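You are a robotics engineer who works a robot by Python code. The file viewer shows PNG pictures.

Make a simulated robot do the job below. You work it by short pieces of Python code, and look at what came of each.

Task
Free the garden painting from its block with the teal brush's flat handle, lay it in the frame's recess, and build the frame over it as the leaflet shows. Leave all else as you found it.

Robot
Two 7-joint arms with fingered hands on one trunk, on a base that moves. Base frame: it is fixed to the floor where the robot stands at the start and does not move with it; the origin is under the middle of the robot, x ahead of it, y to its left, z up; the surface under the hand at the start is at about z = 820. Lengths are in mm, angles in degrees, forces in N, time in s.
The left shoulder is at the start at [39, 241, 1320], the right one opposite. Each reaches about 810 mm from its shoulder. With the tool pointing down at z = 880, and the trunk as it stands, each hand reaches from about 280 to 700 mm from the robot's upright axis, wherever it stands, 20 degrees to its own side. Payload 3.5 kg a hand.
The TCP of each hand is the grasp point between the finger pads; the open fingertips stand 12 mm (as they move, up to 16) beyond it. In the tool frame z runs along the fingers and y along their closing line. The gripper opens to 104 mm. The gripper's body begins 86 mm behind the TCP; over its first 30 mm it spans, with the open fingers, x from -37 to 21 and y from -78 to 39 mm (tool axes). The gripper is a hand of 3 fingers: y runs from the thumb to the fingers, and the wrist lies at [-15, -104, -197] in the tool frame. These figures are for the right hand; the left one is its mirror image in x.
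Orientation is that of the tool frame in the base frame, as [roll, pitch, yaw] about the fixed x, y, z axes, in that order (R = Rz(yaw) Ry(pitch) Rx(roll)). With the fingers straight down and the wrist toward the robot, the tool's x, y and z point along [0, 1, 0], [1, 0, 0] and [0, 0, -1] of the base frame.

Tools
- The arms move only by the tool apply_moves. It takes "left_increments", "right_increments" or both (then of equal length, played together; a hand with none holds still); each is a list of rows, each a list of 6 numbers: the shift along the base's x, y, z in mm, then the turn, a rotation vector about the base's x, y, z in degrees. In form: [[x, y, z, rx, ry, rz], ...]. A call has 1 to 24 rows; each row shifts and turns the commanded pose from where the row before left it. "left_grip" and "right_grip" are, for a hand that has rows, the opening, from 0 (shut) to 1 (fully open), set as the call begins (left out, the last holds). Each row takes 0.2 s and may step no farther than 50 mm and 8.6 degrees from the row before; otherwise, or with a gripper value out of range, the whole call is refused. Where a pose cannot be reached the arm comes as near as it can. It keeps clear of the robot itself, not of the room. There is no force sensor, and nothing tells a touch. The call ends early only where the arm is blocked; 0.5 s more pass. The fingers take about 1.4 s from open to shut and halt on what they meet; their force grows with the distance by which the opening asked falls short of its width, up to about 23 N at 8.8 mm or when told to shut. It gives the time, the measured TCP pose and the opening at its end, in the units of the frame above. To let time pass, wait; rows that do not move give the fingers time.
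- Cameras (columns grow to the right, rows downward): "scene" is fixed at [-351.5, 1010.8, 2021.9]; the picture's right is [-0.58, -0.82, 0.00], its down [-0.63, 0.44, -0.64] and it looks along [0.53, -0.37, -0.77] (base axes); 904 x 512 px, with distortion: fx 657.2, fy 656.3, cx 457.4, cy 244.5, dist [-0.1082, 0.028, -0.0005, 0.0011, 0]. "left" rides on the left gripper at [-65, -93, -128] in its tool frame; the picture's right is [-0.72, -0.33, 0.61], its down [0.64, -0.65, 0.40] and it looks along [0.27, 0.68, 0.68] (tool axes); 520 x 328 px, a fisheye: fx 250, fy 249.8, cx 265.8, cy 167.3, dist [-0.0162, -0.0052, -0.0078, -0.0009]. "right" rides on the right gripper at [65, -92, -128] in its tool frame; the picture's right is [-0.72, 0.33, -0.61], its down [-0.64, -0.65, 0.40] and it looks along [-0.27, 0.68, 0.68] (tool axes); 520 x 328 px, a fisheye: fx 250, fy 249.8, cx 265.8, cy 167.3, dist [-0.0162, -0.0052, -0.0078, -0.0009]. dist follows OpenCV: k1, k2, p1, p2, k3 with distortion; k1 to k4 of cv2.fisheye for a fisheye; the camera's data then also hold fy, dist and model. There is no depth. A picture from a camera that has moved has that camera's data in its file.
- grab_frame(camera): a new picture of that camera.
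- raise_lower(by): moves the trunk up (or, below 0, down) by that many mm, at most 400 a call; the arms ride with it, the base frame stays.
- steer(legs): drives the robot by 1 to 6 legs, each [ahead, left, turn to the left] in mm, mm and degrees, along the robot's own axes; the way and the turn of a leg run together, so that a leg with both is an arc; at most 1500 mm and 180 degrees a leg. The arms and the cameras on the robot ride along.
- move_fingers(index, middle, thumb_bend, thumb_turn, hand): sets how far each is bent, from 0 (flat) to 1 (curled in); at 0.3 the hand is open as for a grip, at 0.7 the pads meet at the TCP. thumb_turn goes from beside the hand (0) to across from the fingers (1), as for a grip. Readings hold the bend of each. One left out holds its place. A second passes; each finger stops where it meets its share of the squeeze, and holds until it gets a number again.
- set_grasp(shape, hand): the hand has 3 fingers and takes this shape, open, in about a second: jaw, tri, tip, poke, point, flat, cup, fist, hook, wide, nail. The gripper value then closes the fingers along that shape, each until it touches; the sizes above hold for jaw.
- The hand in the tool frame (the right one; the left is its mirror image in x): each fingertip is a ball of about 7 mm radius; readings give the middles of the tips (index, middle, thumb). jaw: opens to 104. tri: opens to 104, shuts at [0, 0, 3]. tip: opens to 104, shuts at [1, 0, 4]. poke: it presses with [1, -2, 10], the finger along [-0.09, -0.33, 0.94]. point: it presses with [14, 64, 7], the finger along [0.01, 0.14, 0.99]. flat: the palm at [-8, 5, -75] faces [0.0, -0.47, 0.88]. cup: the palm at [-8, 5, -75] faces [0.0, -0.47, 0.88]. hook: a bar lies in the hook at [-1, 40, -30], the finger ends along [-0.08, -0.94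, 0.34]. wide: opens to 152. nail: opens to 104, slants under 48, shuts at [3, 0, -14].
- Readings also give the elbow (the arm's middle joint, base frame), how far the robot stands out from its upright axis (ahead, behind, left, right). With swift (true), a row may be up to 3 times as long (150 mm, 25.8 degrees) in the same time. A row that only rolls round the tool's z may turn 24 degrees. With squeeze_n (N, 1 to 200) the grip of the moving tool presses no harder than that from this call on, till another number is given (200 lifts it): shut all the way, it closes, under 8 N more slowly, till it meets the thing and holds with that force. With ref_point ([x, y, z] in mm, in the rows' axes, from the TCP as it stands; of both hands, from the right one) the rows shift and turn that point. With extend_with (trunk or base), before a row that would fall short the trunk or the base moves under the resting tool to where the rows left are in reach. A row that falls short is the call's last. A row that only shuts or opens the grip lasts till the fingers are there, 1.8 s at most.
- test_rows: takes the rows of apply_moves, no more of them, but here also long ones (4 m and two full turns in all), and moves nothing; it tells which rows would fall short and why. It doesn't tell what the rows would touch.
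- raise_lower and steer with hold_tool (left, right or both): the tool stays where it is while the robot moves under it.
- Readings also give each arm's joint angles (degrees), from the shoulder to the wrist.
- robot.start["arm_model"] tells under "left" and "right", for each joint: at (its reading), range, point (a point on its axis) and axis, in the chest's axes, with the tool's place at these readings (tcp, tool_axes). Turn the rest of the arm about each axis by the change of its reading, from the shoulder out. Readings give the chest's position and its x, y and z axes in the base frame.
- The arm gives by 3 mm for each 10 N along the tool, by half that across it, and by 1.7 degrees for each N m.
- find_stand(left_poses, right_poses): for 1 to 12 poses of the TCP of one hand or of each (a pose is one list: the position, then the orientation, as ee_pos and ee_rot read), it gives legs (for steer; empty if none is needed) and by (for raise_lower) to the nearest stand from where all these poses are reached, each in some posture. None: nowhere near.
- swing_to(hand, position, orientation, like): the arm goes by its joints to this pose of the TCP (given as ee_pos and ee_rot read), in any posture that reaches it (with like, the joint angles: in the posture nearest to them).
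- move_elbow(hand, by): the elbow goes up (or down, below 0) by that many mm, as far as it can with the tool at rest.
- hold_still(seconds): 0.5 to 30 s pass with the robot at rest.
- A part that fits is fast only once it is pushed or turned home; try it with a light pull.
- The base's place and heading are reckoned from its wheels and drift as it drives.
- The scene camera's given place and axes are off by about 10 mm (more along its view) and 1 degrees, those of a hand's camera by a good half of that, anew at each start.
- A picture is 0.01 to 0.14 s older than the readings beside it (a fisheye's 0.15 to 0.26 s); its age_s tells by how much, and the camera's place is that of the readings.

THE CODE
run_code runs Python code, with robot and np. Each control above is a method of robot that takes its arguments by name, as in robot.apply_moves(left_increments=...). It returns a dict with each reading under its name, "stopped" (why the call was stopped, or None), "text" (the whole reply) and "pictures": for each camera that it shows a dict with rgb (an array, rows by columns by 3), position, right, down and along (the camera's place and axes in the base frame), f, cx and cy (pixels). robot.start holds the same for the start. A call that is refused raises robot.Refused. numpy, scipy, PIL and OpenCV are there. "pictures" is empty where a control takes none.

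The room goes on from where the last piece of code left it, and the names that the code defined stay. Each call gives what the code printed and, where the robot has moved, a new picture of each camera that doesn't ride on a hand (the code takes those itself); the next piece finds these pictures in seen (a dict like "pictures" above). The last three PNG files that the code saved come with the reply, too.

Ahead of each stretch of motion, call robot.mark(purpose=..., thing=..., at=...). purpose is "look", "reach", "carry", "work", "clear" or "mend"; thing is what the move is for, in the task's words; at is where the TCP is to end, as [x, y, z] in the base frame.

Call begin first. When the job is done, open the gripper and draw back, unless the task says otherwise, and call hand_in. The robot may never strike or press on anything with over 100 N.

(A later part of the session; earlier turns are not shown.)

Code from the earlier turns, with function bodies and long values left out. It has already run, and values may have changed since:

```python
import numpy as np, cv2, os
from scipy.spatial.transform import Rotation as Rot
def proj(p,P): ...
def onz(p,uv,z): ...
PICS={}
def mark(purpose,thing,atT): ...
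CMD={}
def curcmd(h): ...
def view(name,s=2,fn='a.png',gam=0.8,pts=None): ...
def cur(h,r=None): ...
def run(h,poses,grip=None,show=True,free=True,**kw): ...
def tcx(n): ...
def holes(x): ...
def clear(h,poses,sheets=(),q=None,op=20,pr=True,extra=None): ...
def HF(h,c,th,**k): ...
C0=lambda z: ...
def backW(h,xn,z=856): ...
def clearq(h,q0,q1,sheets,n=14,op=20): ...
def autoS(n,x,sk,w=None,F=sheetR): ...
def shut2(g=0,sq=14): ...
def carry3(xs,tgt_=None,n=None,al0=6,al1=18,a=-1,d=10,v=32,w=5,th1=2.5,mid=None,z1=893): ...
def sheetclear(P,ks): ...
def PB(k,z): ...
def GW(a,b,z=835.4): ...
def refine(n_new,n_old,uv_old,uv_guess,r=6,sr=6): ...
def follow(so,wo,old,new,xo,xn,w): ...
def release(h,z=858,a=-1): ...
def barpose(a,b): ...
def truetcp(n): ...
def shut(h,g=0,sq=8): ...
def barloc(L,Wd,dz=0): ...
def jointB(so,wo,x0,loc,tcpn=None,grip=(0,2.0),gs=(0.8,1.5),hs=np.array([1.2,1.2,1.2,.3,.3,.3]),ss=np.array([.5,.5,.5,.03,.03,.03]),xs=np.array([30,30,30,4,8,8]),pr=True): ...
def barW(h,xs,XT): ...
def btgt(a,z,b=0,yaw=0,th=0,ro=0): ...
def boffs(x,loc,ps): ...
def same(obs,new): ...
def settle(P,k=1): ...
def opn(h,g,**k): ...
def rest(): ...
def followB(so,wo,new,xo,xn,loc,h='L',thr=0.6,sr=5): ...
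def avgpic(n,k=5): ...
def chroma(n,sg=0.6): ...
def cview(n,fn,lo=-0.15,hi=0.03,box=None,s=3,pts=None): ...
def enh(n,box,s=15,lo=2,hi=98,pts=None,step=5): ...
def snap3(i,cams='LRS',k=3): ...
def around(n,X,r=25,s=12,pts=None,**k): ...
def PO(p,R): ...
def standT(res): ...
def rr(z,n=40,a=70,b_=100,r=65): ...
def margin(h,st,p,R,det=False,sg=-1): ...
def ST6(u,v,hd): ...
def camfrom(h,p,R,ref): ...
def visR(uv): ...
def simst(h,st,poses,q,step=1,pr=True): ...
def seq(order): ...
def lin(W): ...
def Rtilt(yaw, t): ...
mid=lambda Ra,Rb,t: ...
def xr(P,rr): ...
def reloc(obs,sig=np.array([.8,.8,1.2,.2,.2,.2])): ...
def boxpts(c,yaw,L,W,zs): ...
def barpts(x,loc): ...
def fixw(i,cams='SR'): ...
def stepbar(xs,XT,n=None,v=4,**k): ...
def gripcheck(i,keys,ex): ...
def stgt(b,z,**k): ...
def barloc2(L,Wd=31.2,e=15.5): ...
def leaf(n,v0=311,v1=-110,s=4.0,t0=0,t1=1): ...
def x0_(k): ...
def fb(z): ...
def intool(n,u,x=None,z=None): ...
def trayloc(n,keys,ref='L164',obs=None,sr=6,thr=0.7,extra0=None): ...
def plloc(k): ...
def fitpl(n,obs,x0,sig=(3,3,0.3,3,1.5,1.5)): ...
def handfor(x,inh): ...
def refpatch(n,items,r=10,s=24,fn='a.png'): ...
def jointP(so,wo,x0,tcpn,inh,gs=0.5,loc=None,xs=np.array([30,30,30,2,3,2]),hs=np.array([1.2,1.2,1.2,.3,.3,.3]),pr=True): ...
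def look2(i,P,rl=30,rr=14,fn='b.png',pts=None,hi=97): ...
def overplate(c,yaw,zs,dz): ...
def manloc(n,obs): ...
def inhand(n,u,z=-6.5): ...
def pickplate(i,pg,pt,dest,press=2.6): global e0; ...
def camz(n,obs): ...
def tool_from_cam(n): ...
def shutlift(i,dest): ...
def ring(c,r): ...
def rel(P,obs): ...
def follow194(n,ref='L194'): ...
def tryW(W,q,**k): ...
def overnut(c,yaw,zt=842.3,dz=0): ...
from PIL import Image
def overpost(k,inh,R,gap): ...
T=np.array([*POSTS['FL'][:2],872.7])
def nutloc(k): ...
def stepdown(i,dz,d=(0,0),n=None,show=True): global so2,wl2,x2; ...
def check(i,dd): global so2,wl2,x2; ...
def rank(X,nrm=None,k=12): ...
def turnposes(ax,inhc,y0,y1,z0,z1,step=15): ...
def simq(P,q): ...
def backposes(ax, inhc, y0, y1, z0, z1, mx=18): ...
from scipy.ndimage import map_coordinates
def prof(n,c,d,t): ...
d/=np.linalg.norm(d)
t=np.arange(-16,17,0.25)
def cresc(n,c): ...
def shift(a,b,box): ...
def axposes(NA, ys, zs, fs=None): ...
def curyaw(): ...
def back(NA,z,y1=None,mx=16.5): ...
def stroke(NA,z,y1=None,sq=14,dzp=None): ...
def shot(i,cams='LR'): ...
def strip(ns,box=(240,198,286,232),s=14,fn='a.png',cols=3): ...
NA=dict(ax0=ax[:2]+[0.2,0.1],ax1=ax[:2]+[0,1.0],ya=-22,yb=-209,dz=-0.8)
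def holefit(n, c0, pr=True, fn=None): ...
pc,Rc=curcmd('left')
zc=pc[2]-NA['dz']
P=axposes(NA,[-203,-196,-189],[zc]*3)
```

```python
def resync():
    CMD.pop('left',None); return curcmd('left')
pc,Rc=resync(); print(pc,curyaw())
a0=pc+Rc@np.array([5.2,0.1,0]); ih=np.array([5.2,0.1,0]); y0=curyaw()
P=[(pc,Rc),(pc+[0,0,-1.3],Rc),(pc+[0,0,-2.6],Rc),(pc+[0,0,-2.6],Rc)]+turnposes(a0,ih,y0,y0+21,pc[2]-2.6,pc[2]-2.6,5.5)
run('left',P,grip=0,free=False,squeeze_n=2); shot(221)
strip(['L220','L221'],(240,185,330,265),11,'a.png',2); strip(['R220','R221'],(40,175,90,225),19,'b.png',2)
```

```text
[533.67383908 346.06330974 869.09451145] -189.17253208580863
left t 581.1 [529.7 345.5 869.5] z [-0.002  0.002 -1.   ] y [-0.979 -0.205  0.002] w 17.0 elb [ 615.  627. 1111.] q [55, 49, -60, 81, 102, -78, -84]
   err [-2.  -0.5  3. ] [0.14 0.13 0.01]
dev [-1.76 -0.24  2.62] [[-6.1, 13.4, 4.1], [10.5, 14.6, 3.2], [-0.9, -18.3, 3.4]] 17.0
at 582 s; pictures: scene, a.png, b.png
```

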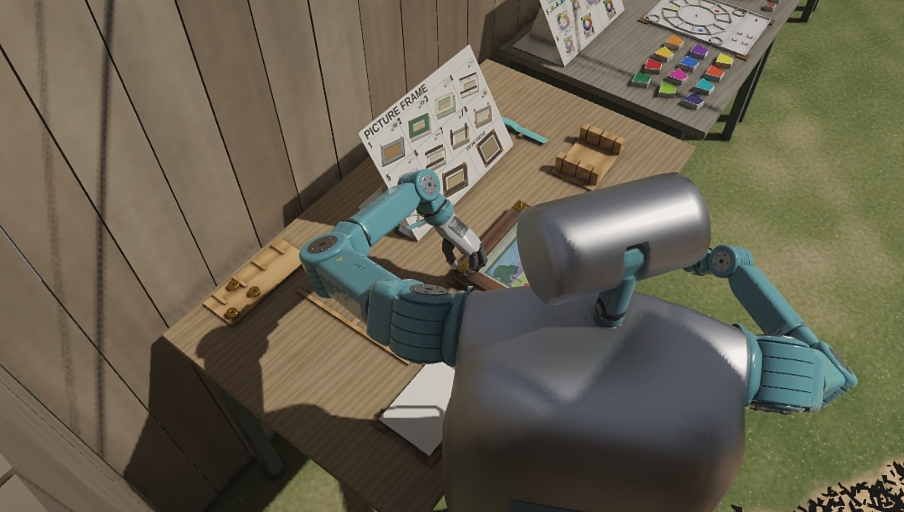

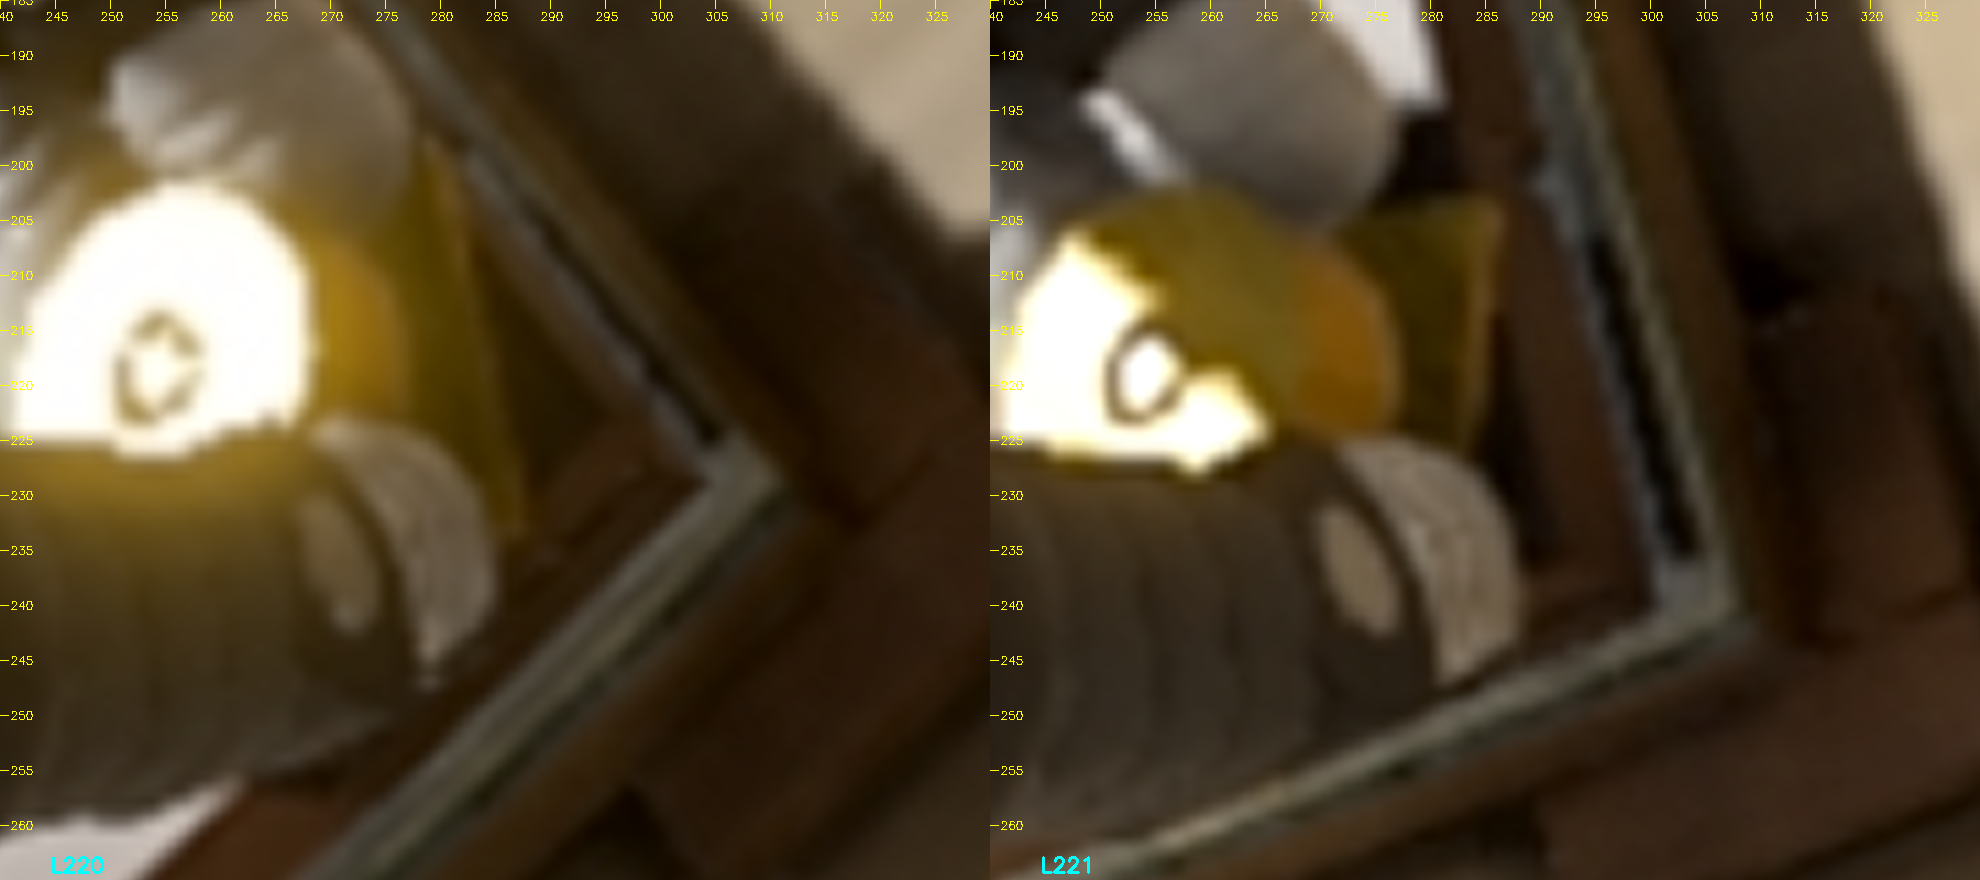

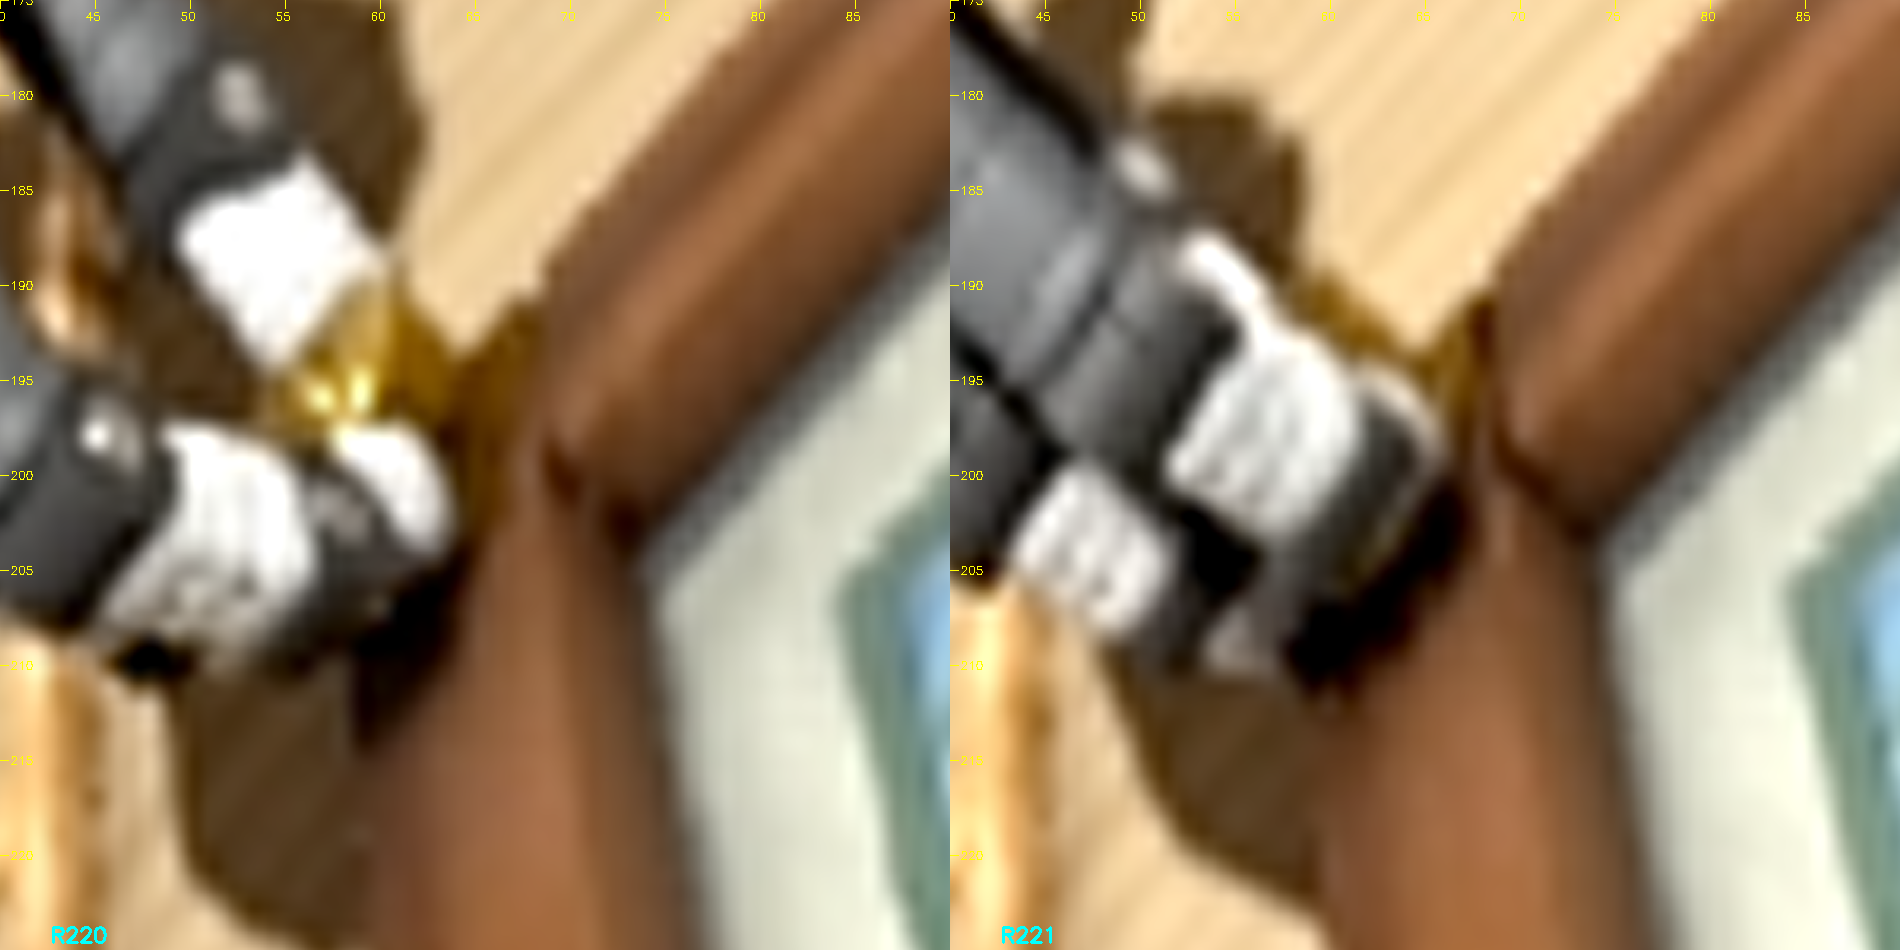

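```python
for n,c,pk,e1,f1,f2 in [('L220',(254.3,218.8),(288,234),(281,199),(283,199),(305,226)),('L221',(254.0,219.3),(286.7,203.2),(283.8,225.5),(292,202),(301,237))]:
    cam=tcx(n); A=onz(cam,c,872.7)[0]; B=onz(cam,pk,858)[0]; C=onz(cam,e1,858)[0]; F1=onz(cam,f1,843)[0]; F2=onz(cam,f2,843)[0]
    print(n,(A-T).round(1),(B-A).round(1),np.linalg.norm((B-A)[:2]).round(1),np.degrees(np.arctan2(*(B-A)[1::-1])).round(1),'edge',np.degrees(np.arctan2(*(B-C)[1::-1])).round(1),'frame',np.degrees(np.arctan2(*(F2-F1)[1::-1])).round(1))
def topview(n,c,z,r=40,s=10,hi=90):
    g=np.linspace(-r,r,2*r*s); vv,uu=np.meshgrid(c[1]-g,c[0]-g); X=np.c_[uu.ravel(),vv.ravel(),np.full(uu.size,z)]
    uv=proj(tcx(n),X).astype('f4').reshape(*uu.shape,2); I=cv2.remap(PICS[n]['avg'].astype('f4'),uv[...,0],uv[...,1],cv2.INTER_CUBIC)
    h=np.percentile(I,hi); I=(np.clip(I/h,0,1)**0.7*255).astype('u1'); I=np.ascontiguousarray(I)
    cv2.rectangle(I,((r-14)*s,(r-14)*s),((r+14)*s,(r+14)*s),(255,0,0),1); cv2.putText(I,n,(10,25),0,0.8,(0,255,255),2); return I
Image.fromarray(np.hstack([topview(n,T+o,858,32,10) for n,o in [('L218',[-1.4,2,0]),('L220',[-1,2.5,0]),('L221',[-1,2.5,0])]])).save('a.png')
view('L221',3,'b.png')
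```

```text
L220 [0.2 2.9 0. ] [ 17.9   8.  -14.7] 19.6 23.9 edge -23.9 frame 0.8
L221 [-1.1  1.5  0. ] [ -8.   19.  -14.7] 20.6 112.9 edge 156.2 frame -0.8
at 582 s; pictures: a.png, b.png
```

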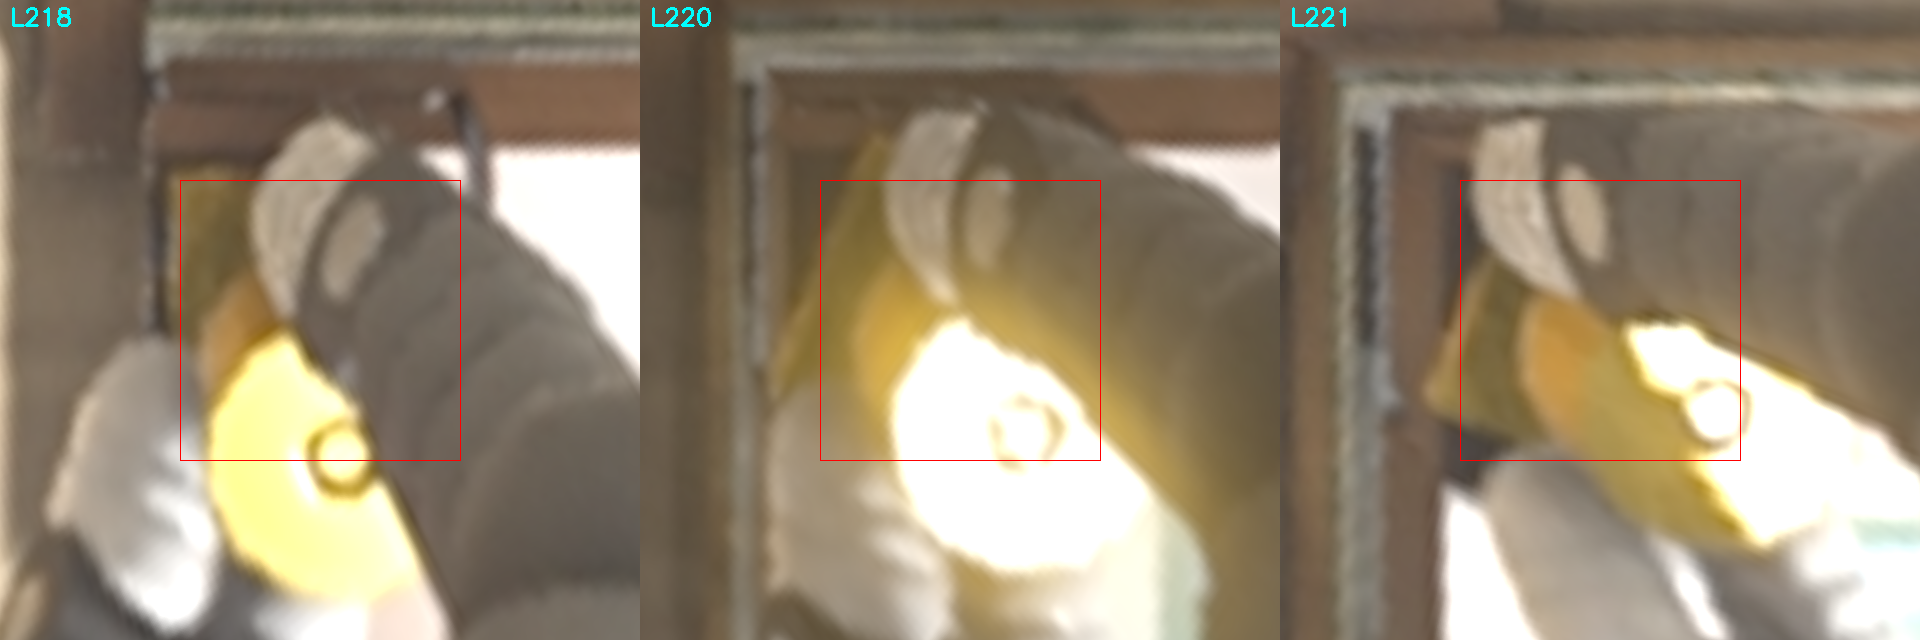

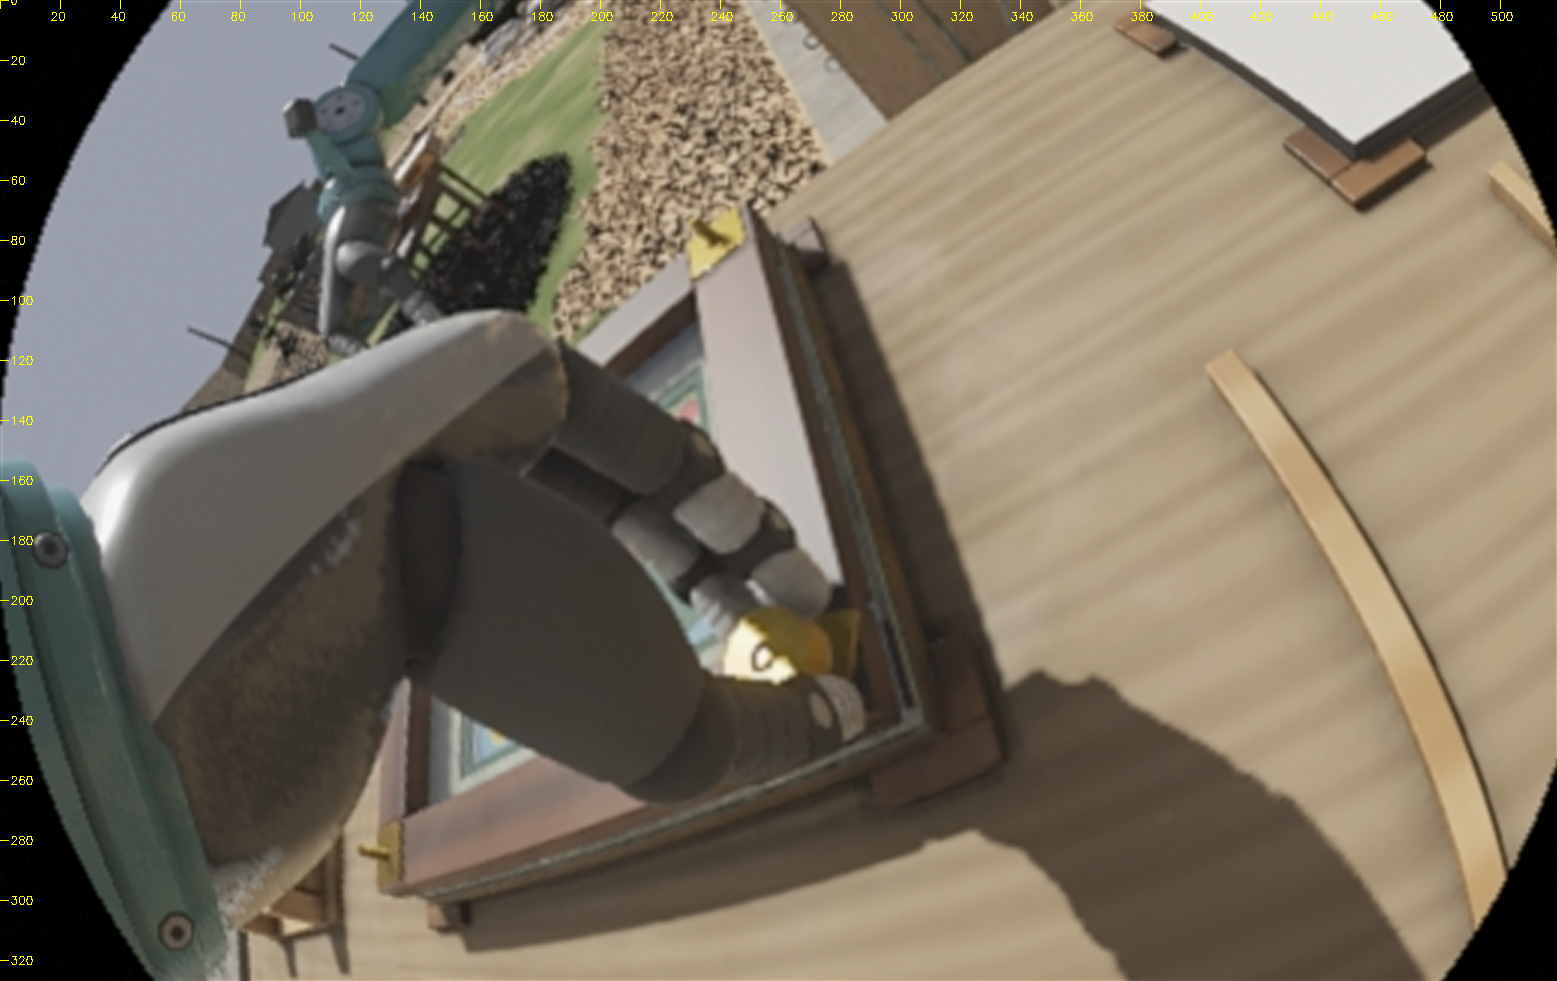

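```python
def tv2(n,c,z=872.7,r=15,s=16,lo=2,hi=98):
    A=onz(tcx(n),c,z)[0]
    g=np.linspace(-r,r,2*r*s); vv,uu=np.meshgrid(A[1]-g,A[0]-g); X=np.c_[uu.ravel(),vv.ravel(),np.full(uu.size,z)]
    uv=proj(tcx(n),X).astype('f4').reshape(*uu.shape,2); I=cv2.remap(PICS[n]['avg'].astype('f4'),uv[...,0],uv[...,1],cv2.INTER_CUBIC)
    l,h=np.percentile(I,[lo,hi]); I=np.ascontiguousarray((np.clip((I-l)/(h-l),0,1)**0.8*255).astype('u1'))
    for a in range(0,360,30): cv2.circle(I,(int((r-13.5*np.sin(np.radians(a)))*s),int((r-13.5*np.cos(np.radians(a)))*s)),2,(255,0,0),-1)
    cv2.putText(I,n,(10,25),0,0.8,(0,255,255),2); return I
HC={'L211':(258.1,218.4),'L215':(257.64,219.42),'L216':(254.86,219.54),'L217':(252.77,218.04),'L218':(254.68,219.58),'L219':(254.59,218.72),'L220':(254.3,218.8),'L221':(254.0,219.3)}
ims=[tv2(n,c) for n,c in HC.items()]
Image.fromarray(np.vstack([np.hstack(ims[:4]),np.hstack(ims[4:])])).save('a.png')
```

```text
at 582 s; pictures: a.png
```

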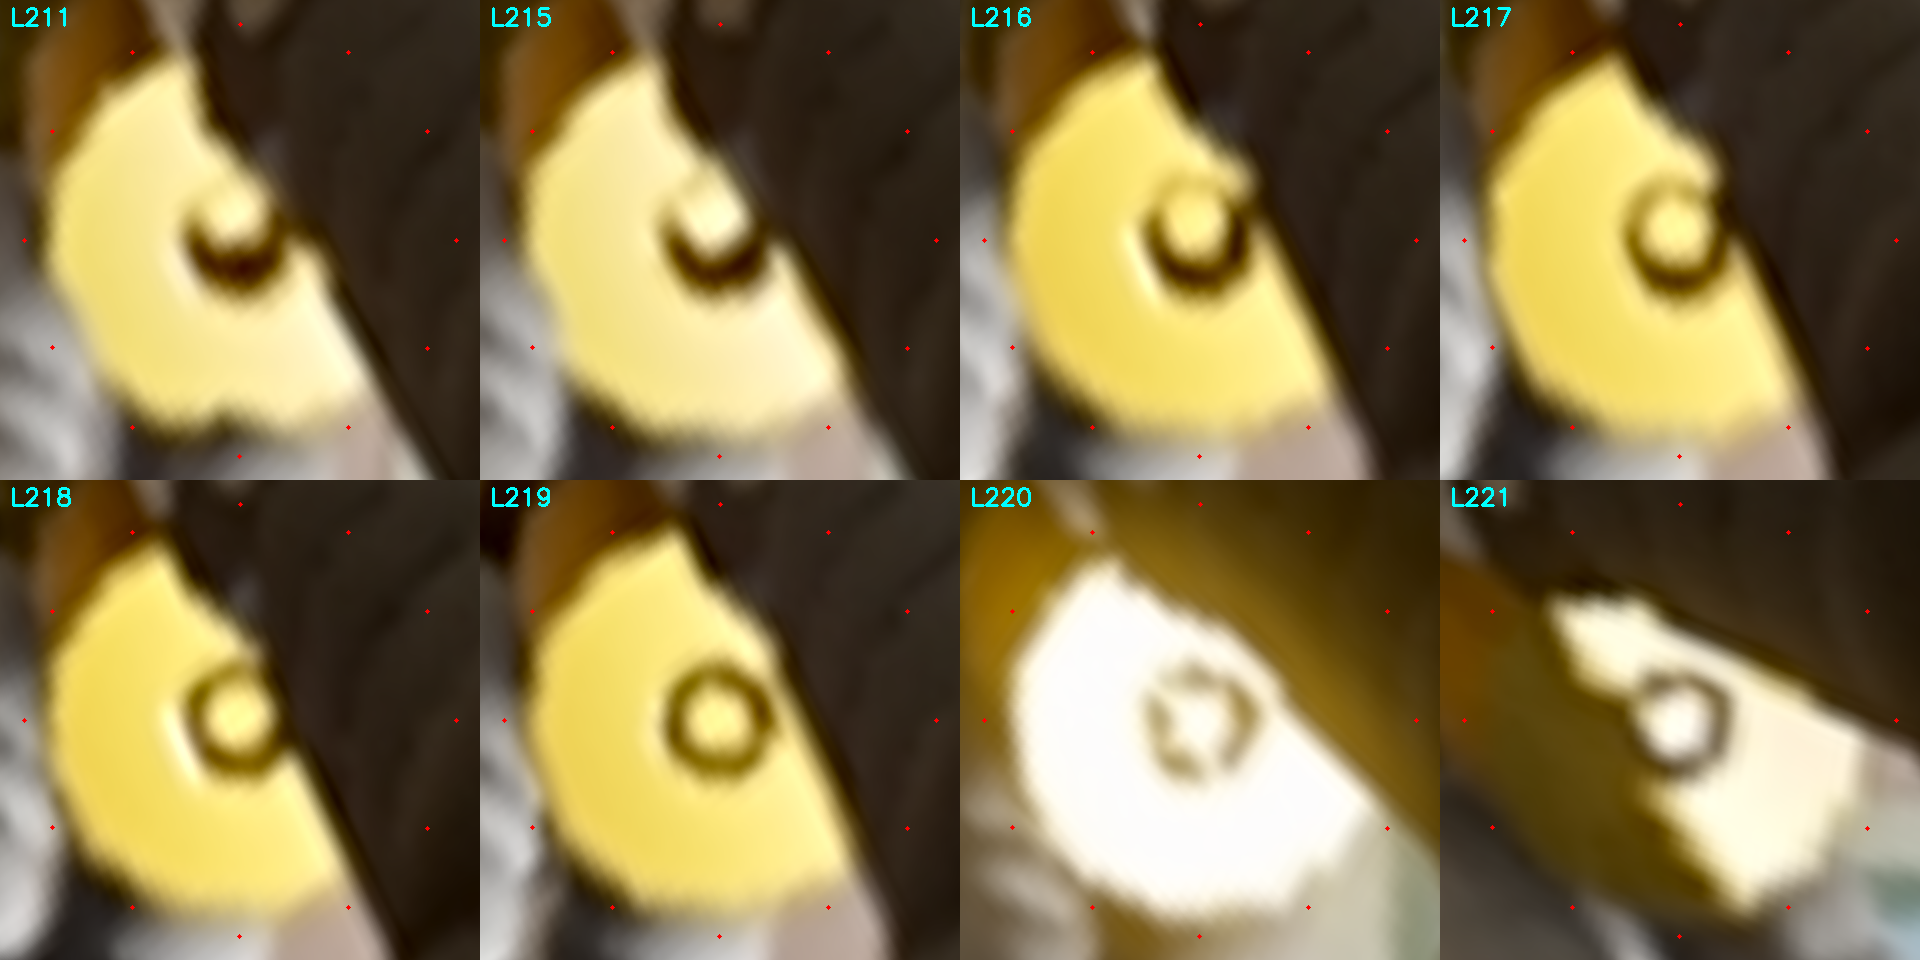

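```python
def radprof(n,A,angs,r0=9.5,r1=14,ch=None):
    I=PICS[n]['avg']; I=I[...,:2].mean(2) if ch is None else I@np.array(ch,float); rs=np.arange(r0,r1,0.05); out=[]
    for a in angs:
        X=A[None]+np.outer(rs,[np.cos(np.radians(a)),np.sin(np.radians(a)),0]); uv=proj(tcx(n),X)
        y=map_coordinates(I.astype('f8'),[uv[:,1],uv[:,0]],order=3); a0,a1=y[:8].mean(),y[-8:].mean()
        out.append((r0+0.05*np.clip((y-a1)/(a0-a1),-0.2,1.2).sum(),a0-a1))
    return np.array(out)
def phase(n,A,angs,k=12,pr=True,**kw):
    o=radprof(n,A,angs,**kw); a=np.radians(angs); ok=np.abs(o[:,1])>kw.get('mc',15)
    x=(a-a.mean())/(np.ptp(a)/2); M=np.c_[np.cos(k*a),np.sin(k*a),np.ones_like(a),x,x*x,x**3]
    c,res,_,_=np.linalg.lstsq(M[ok],o[ok,0],rcond=None); ph=np.degrees(np.arctan2(c[1],c[0]))/k%(360/k)
    if pr: print(n,k,'amp',round(np.hypot(c[0],c[1]),3),'vertex at',round(ph,1),'r',round(c[2],2),'rms',round(np.std(M[ok]@c-o[ok,0]),3))
    return ph
for n,c in HC.items():
    A=onz(tcx(n),c,872.7)[0]
    for k in (10,12,16): phase(n,A,np.arange(40,225,2.0),k,ch=(0.5,0.5,-0.0))
```

```text
L211 10 amp 0.143 vertex at 16.4 r 11.54 rms 0.379
L211 12 amp 0.195 vertex at 10.9 r 11.55 rms 0.366
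L211 16 amp 0.102 vertex at 13.0 r 11.54 rms 0.384
L215 10 amp 0.074 vertex at 15.6 r 12.03 rms 0.269
L215 12 amp 0.143 vertex at 6.8 r 12.04 rms 0.255
L215 16 amp 0.108 vertex at 6.7 r 12.03 rms 0.263
L216 10 amp 0.143 vertex at 33.1 r 11.72 rms 0.314
L216 12 amp 0.162 vertex at 13.0 r 11.73 rms 0.308
L216 16 amp 0.129 vertex at 16.8 r 11.73 rms 0.316
L217 10 amp 0.122 vertex at 28.3 r 11.82 rms 0.388
L217 12 amp 0.203 vertex at 12.7 r 11.84 rms 0.37
L217 16 amp 0.125 vertex at 10.7 r 11.82 rms 0.387
L218 10 amp 0.148 vertex at 25.8 r 11.7 rms 0.353
L218 12 amp 0.235 vertex at 12.3 r 11.71 rms 0.328
L218 16 amp 0.086 vertex at 12.4 r 11.7 rms 0.363
L219 10 amp 0.122 vertex at 31.4 r 11.6 rms 0.357
L219 12 amp 0.131 vertex at 11.9 r 11.61 rms 0.355
L219 16 amp 0.187 vertex at 18.1 r 11.61 rms 0.342
L220 10 amp 0.094 vertex at 19.0 r 11.94 rms 0.192
L220 12 amp 0.069 vertex at 19.6 r 11.94 rms 0.198
L220 16 amp 0.026 vertex at 22.3 r 11.94 rms 0.202
L221 10 amp 0.109 vertex at 29.3 r 12.15 rms 0.473
L221 12 amp 0.244 vertex at 21.2 r 12.1 rms 0.448
L221 16 amp 0.117 vertex at 20.7 r 12.13 rms 0.47
at 582 s; pictures: none, as the robot has not moved
```

```python
pm,Rm=cur('left'); print(pm,curcmd('left')[0])
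pc,Rc=curcmd('left'); y0=curyaw(); a0=pc+Rc@ih+[-1,0,0]
P=[(pc,Rc)]+turnposes(a0,ih,y0,y0+25,pc[2]+0.5,pc[2]+0.5,5.5)
run('left',P,grip=0,free=False,squeeze_n=200); shot(222)
print(np.degrees(Rot.from_matrix(cur('left')[1]@curcmd('left')[1].T).as_rotvec()).round(2))
strip(['L221','L222'],(240,185,330,265),11,'a.png',2)
A=onz(tcx('L222'),(254,219.3),872.7)[0]
Image.fromarray(np.hstack([topview('L221',T+[-1,1.5,0],858,32,10),topview('L222',A,858,32,10),topview('R222',T,858,32,10)])).save('b.png')
```

```text
[530.01937744 345.81351222 869.11048362] [531.77837805 346.0559156  866.49451145]
left t 583.2 [528.1 344.7 869.2] z [-0.002  0.001 -1.   ] y [-0.802 -0.597  0.001] w 12.9 elb [ 623.  670. 1116.] q [48, 56, -57, 94, 96, -60, -58]
   err [-0.6 -0.4  2.2] [ 0.05  0.1  -0.16]
dev [-0.37  0.04  1.86] [[-6.0, 8.6, 3.0], [11.2, 14.8, 2.9], [1.0, -14.9, 1.5]] 12.9
[ 0.08  0.12 -0.12]
at 584 s; pictures: scene, a.png, b.png
```

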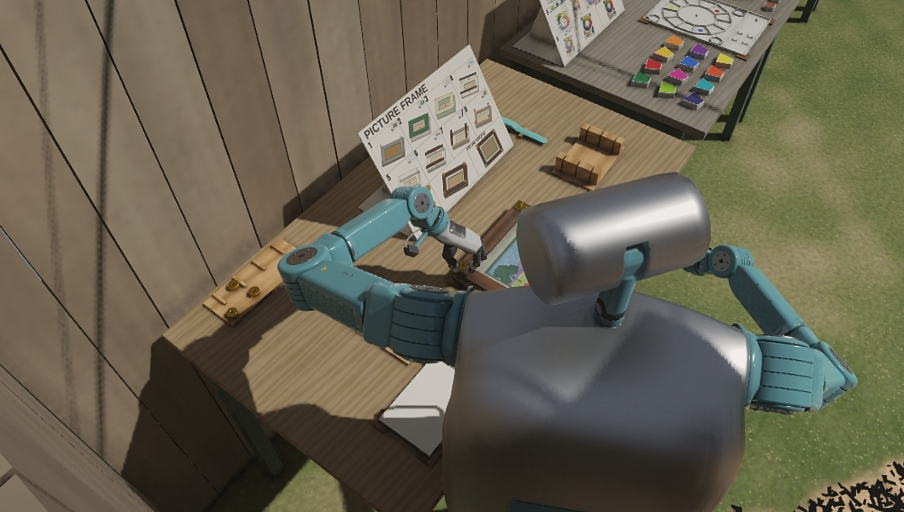

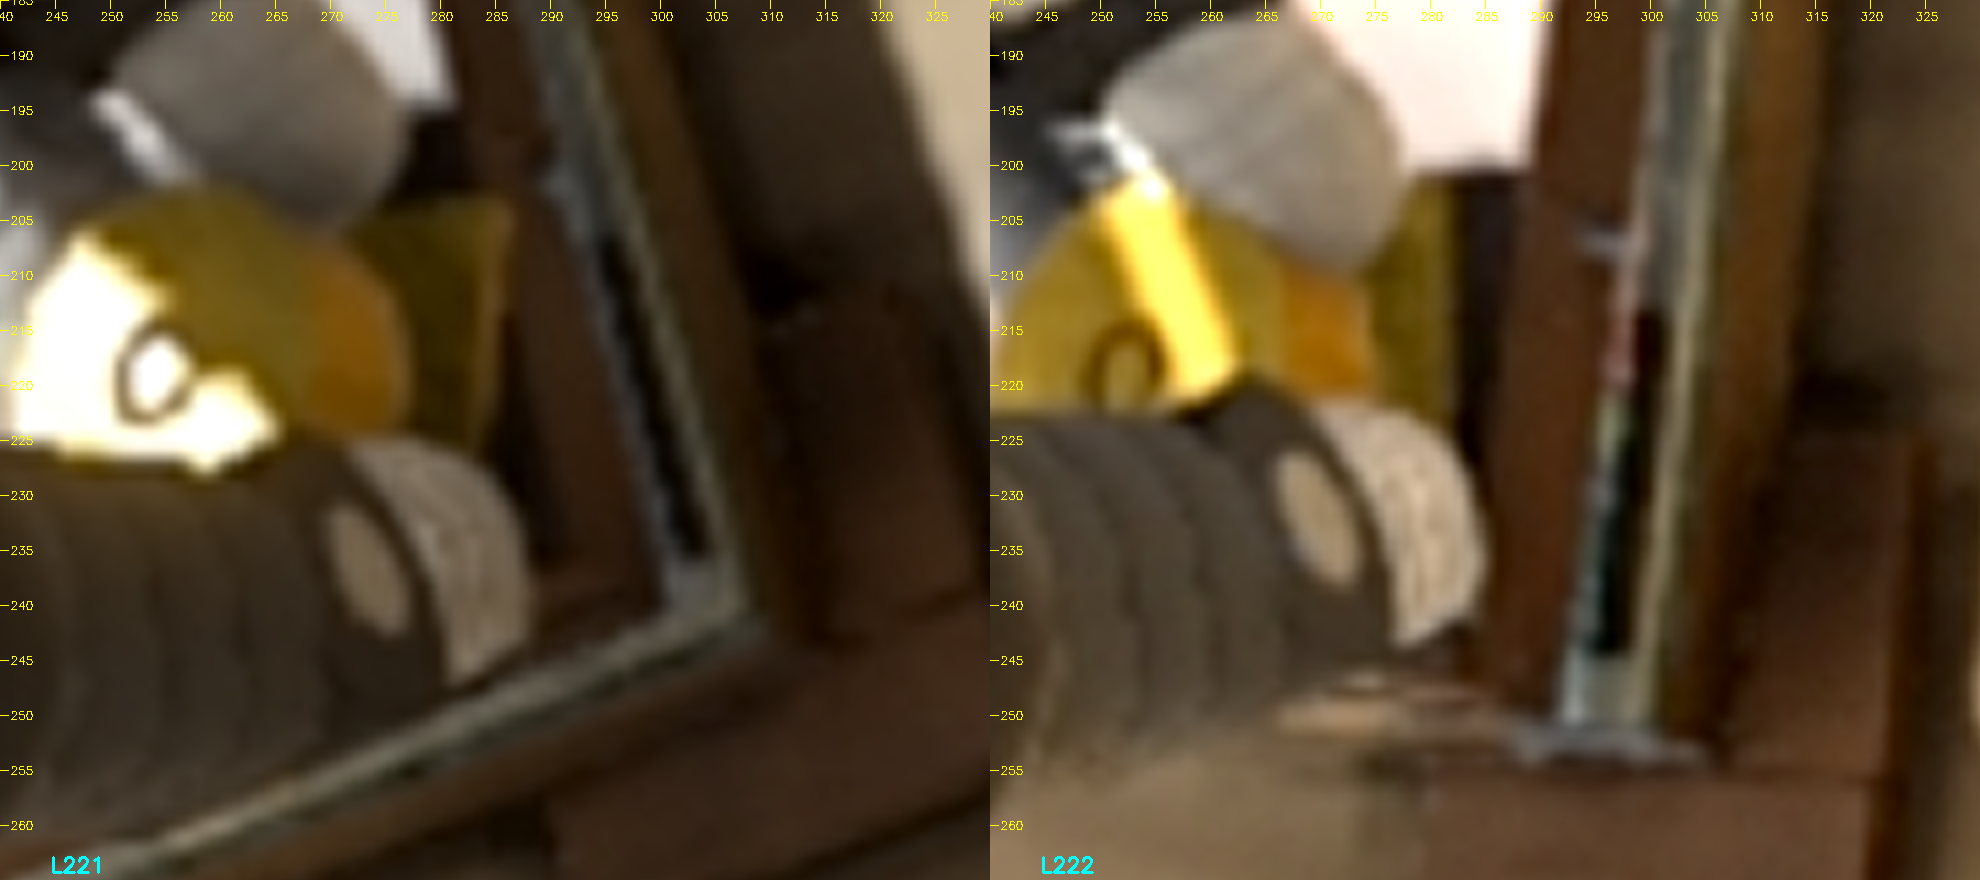

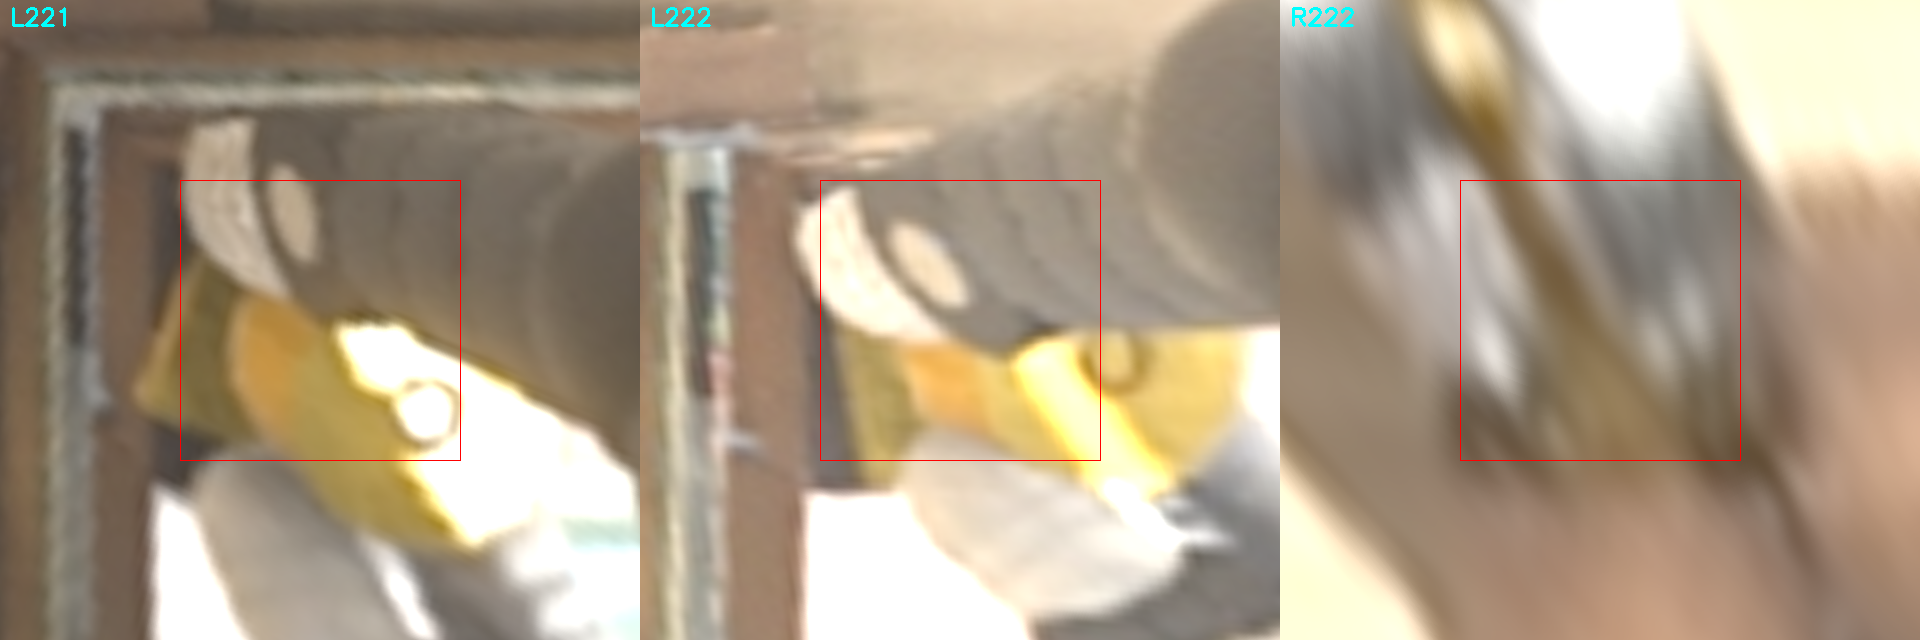

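```python
pc,Rc=curcmd('left')
run('left',[(pc,Rc),(pc+[0,0,2],Rc),(pc+[0,0,4],Rc),(pc+[0,0,6.2],Rc)],grip=0,free=False,squeeze_n=1.5); shot(223)
strip(['L222','L223'],(235,185,325,265),11,'a.png',2)
```

```text
left t 584.9 [528.8 345.1 871.1] z [-0.001  0.007 -1.   ] y [-0.799 -0.602 -0.004] w 16.4 elb [ 622.  667. 1118.] q [48, 57, -57, 94, 96, -60, -57]
   err [ 0.1 -0.  -2.1] [0.39 0.03 0.16]
dev [-0.4   0.14 -1.26] [[-5.8, 11.6, 4.4], [10.5, 15.6, 4.0], [-0.7, -15.8, 3.0]] 14.7
at 585 s; pictures: scene, a.png
```

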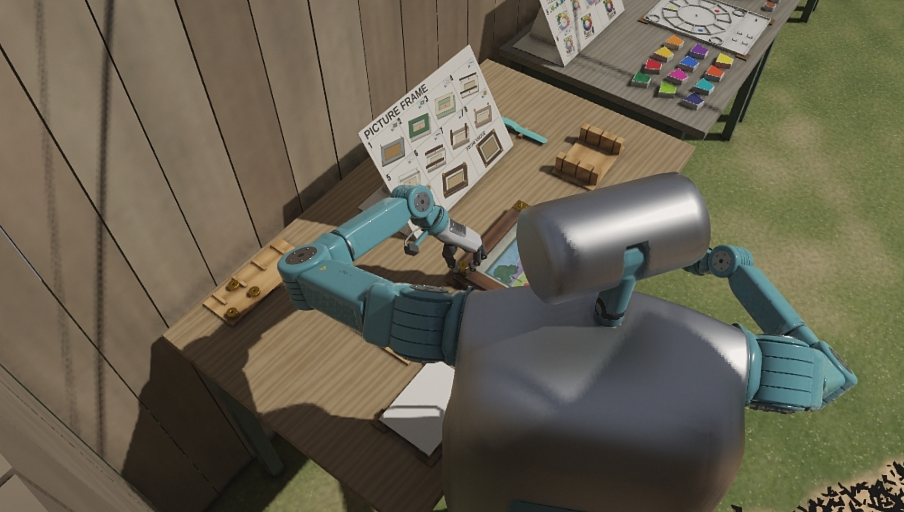

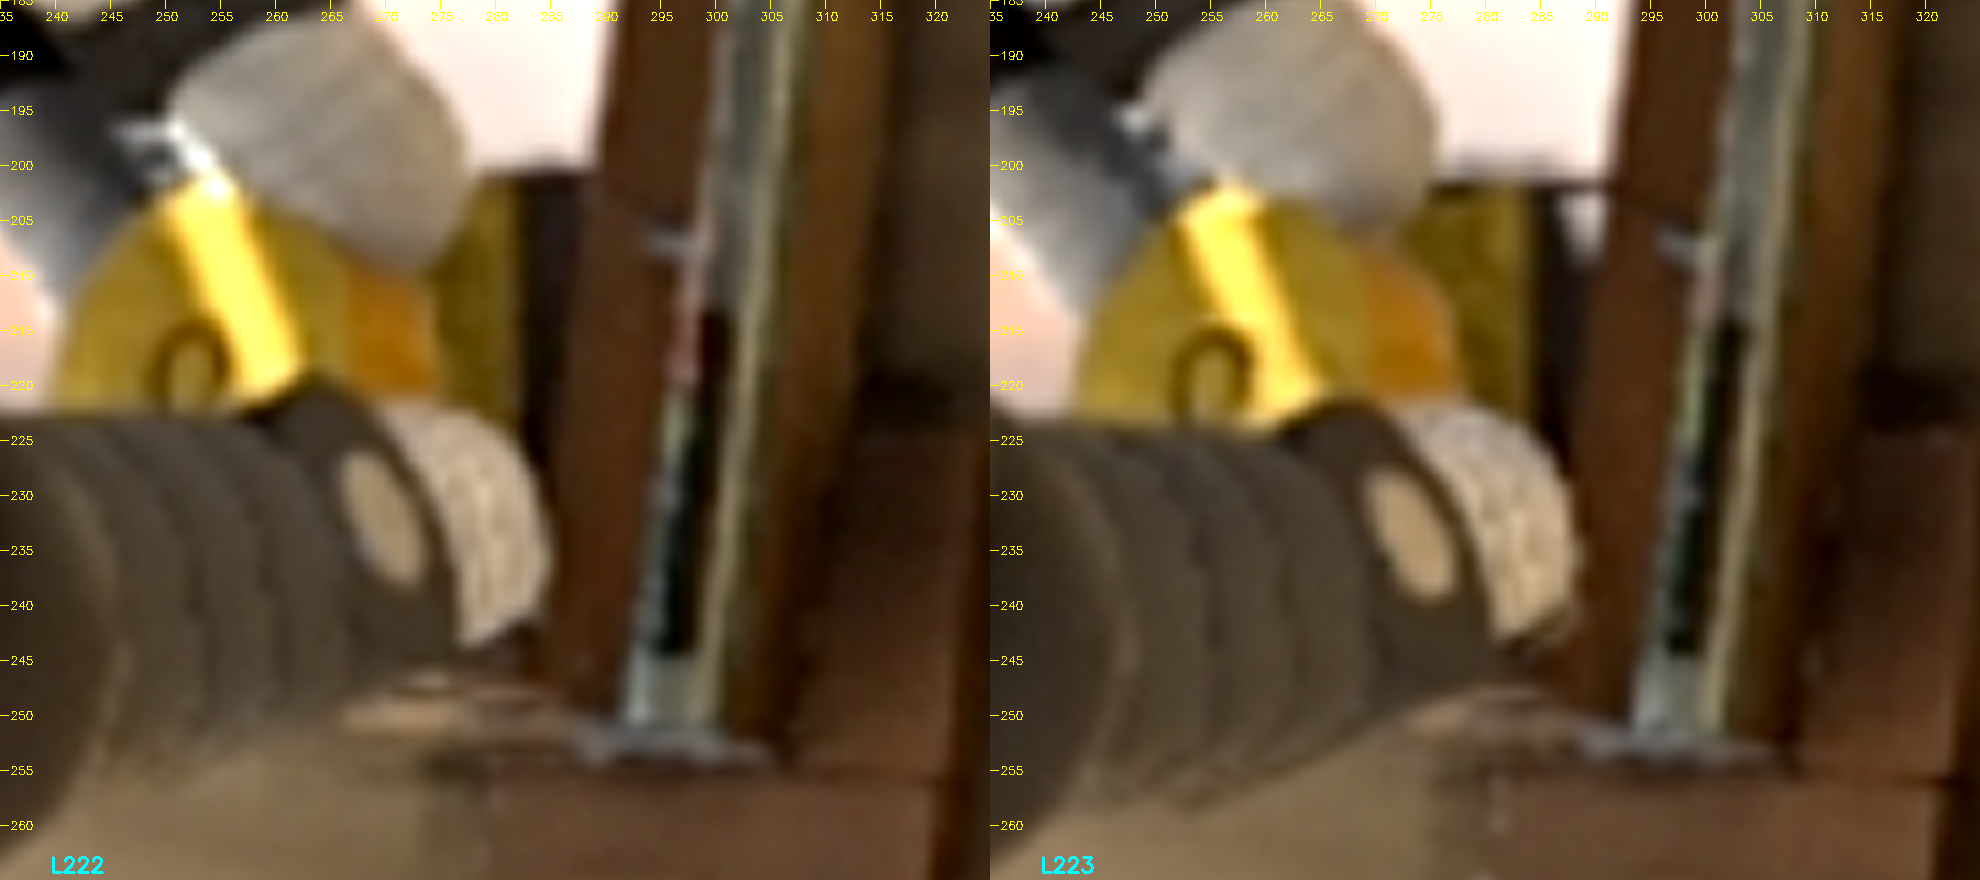

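```python
pc,Rc=curcmd('left'); y0=curyaw(); a0=pc+Rc@ih; print(pc,a0,y0)
P=[(pc+[0,0,1.5],Rc),(pc+[0,0,2.5],Rc)]+turnposes(a0+[0,-0.8,0],ih,y0,-110,pc[2]+3,pc[2]+3,8.3)
mark('reach','nut',P[-1][0])
run('left',P,grip=0.30,free=False,squeeze_n=14); shot(224)
strip(['L223','L224'],(235,185,325,265),11,'a.png',2)
```

```text
[528.70944661 345.1680691  873.19451145] [531.7463207  340.94581902 873.19451145] -143.17253208580863
left t 587.1 [526.7 342.  874.7] z [-0.007  0.008 -1.   ] y [-0.338 -0.941 -0.005] w 29.4 elb [ 628.  705. 1126.] q [44, 63, -59, 109, 68, -45, -5]
   err [-0.2 -0.1 -1.5] [0.46 0.37 0.25]
dev [ 0.33 -0.55 -1.02] [[-5.6, 22.2, 4.1], [11.3, 22.8, 4.0], [0.5, -23.0, 3.3]] 29.4
at 588 s; pictures: scene, a.png
```

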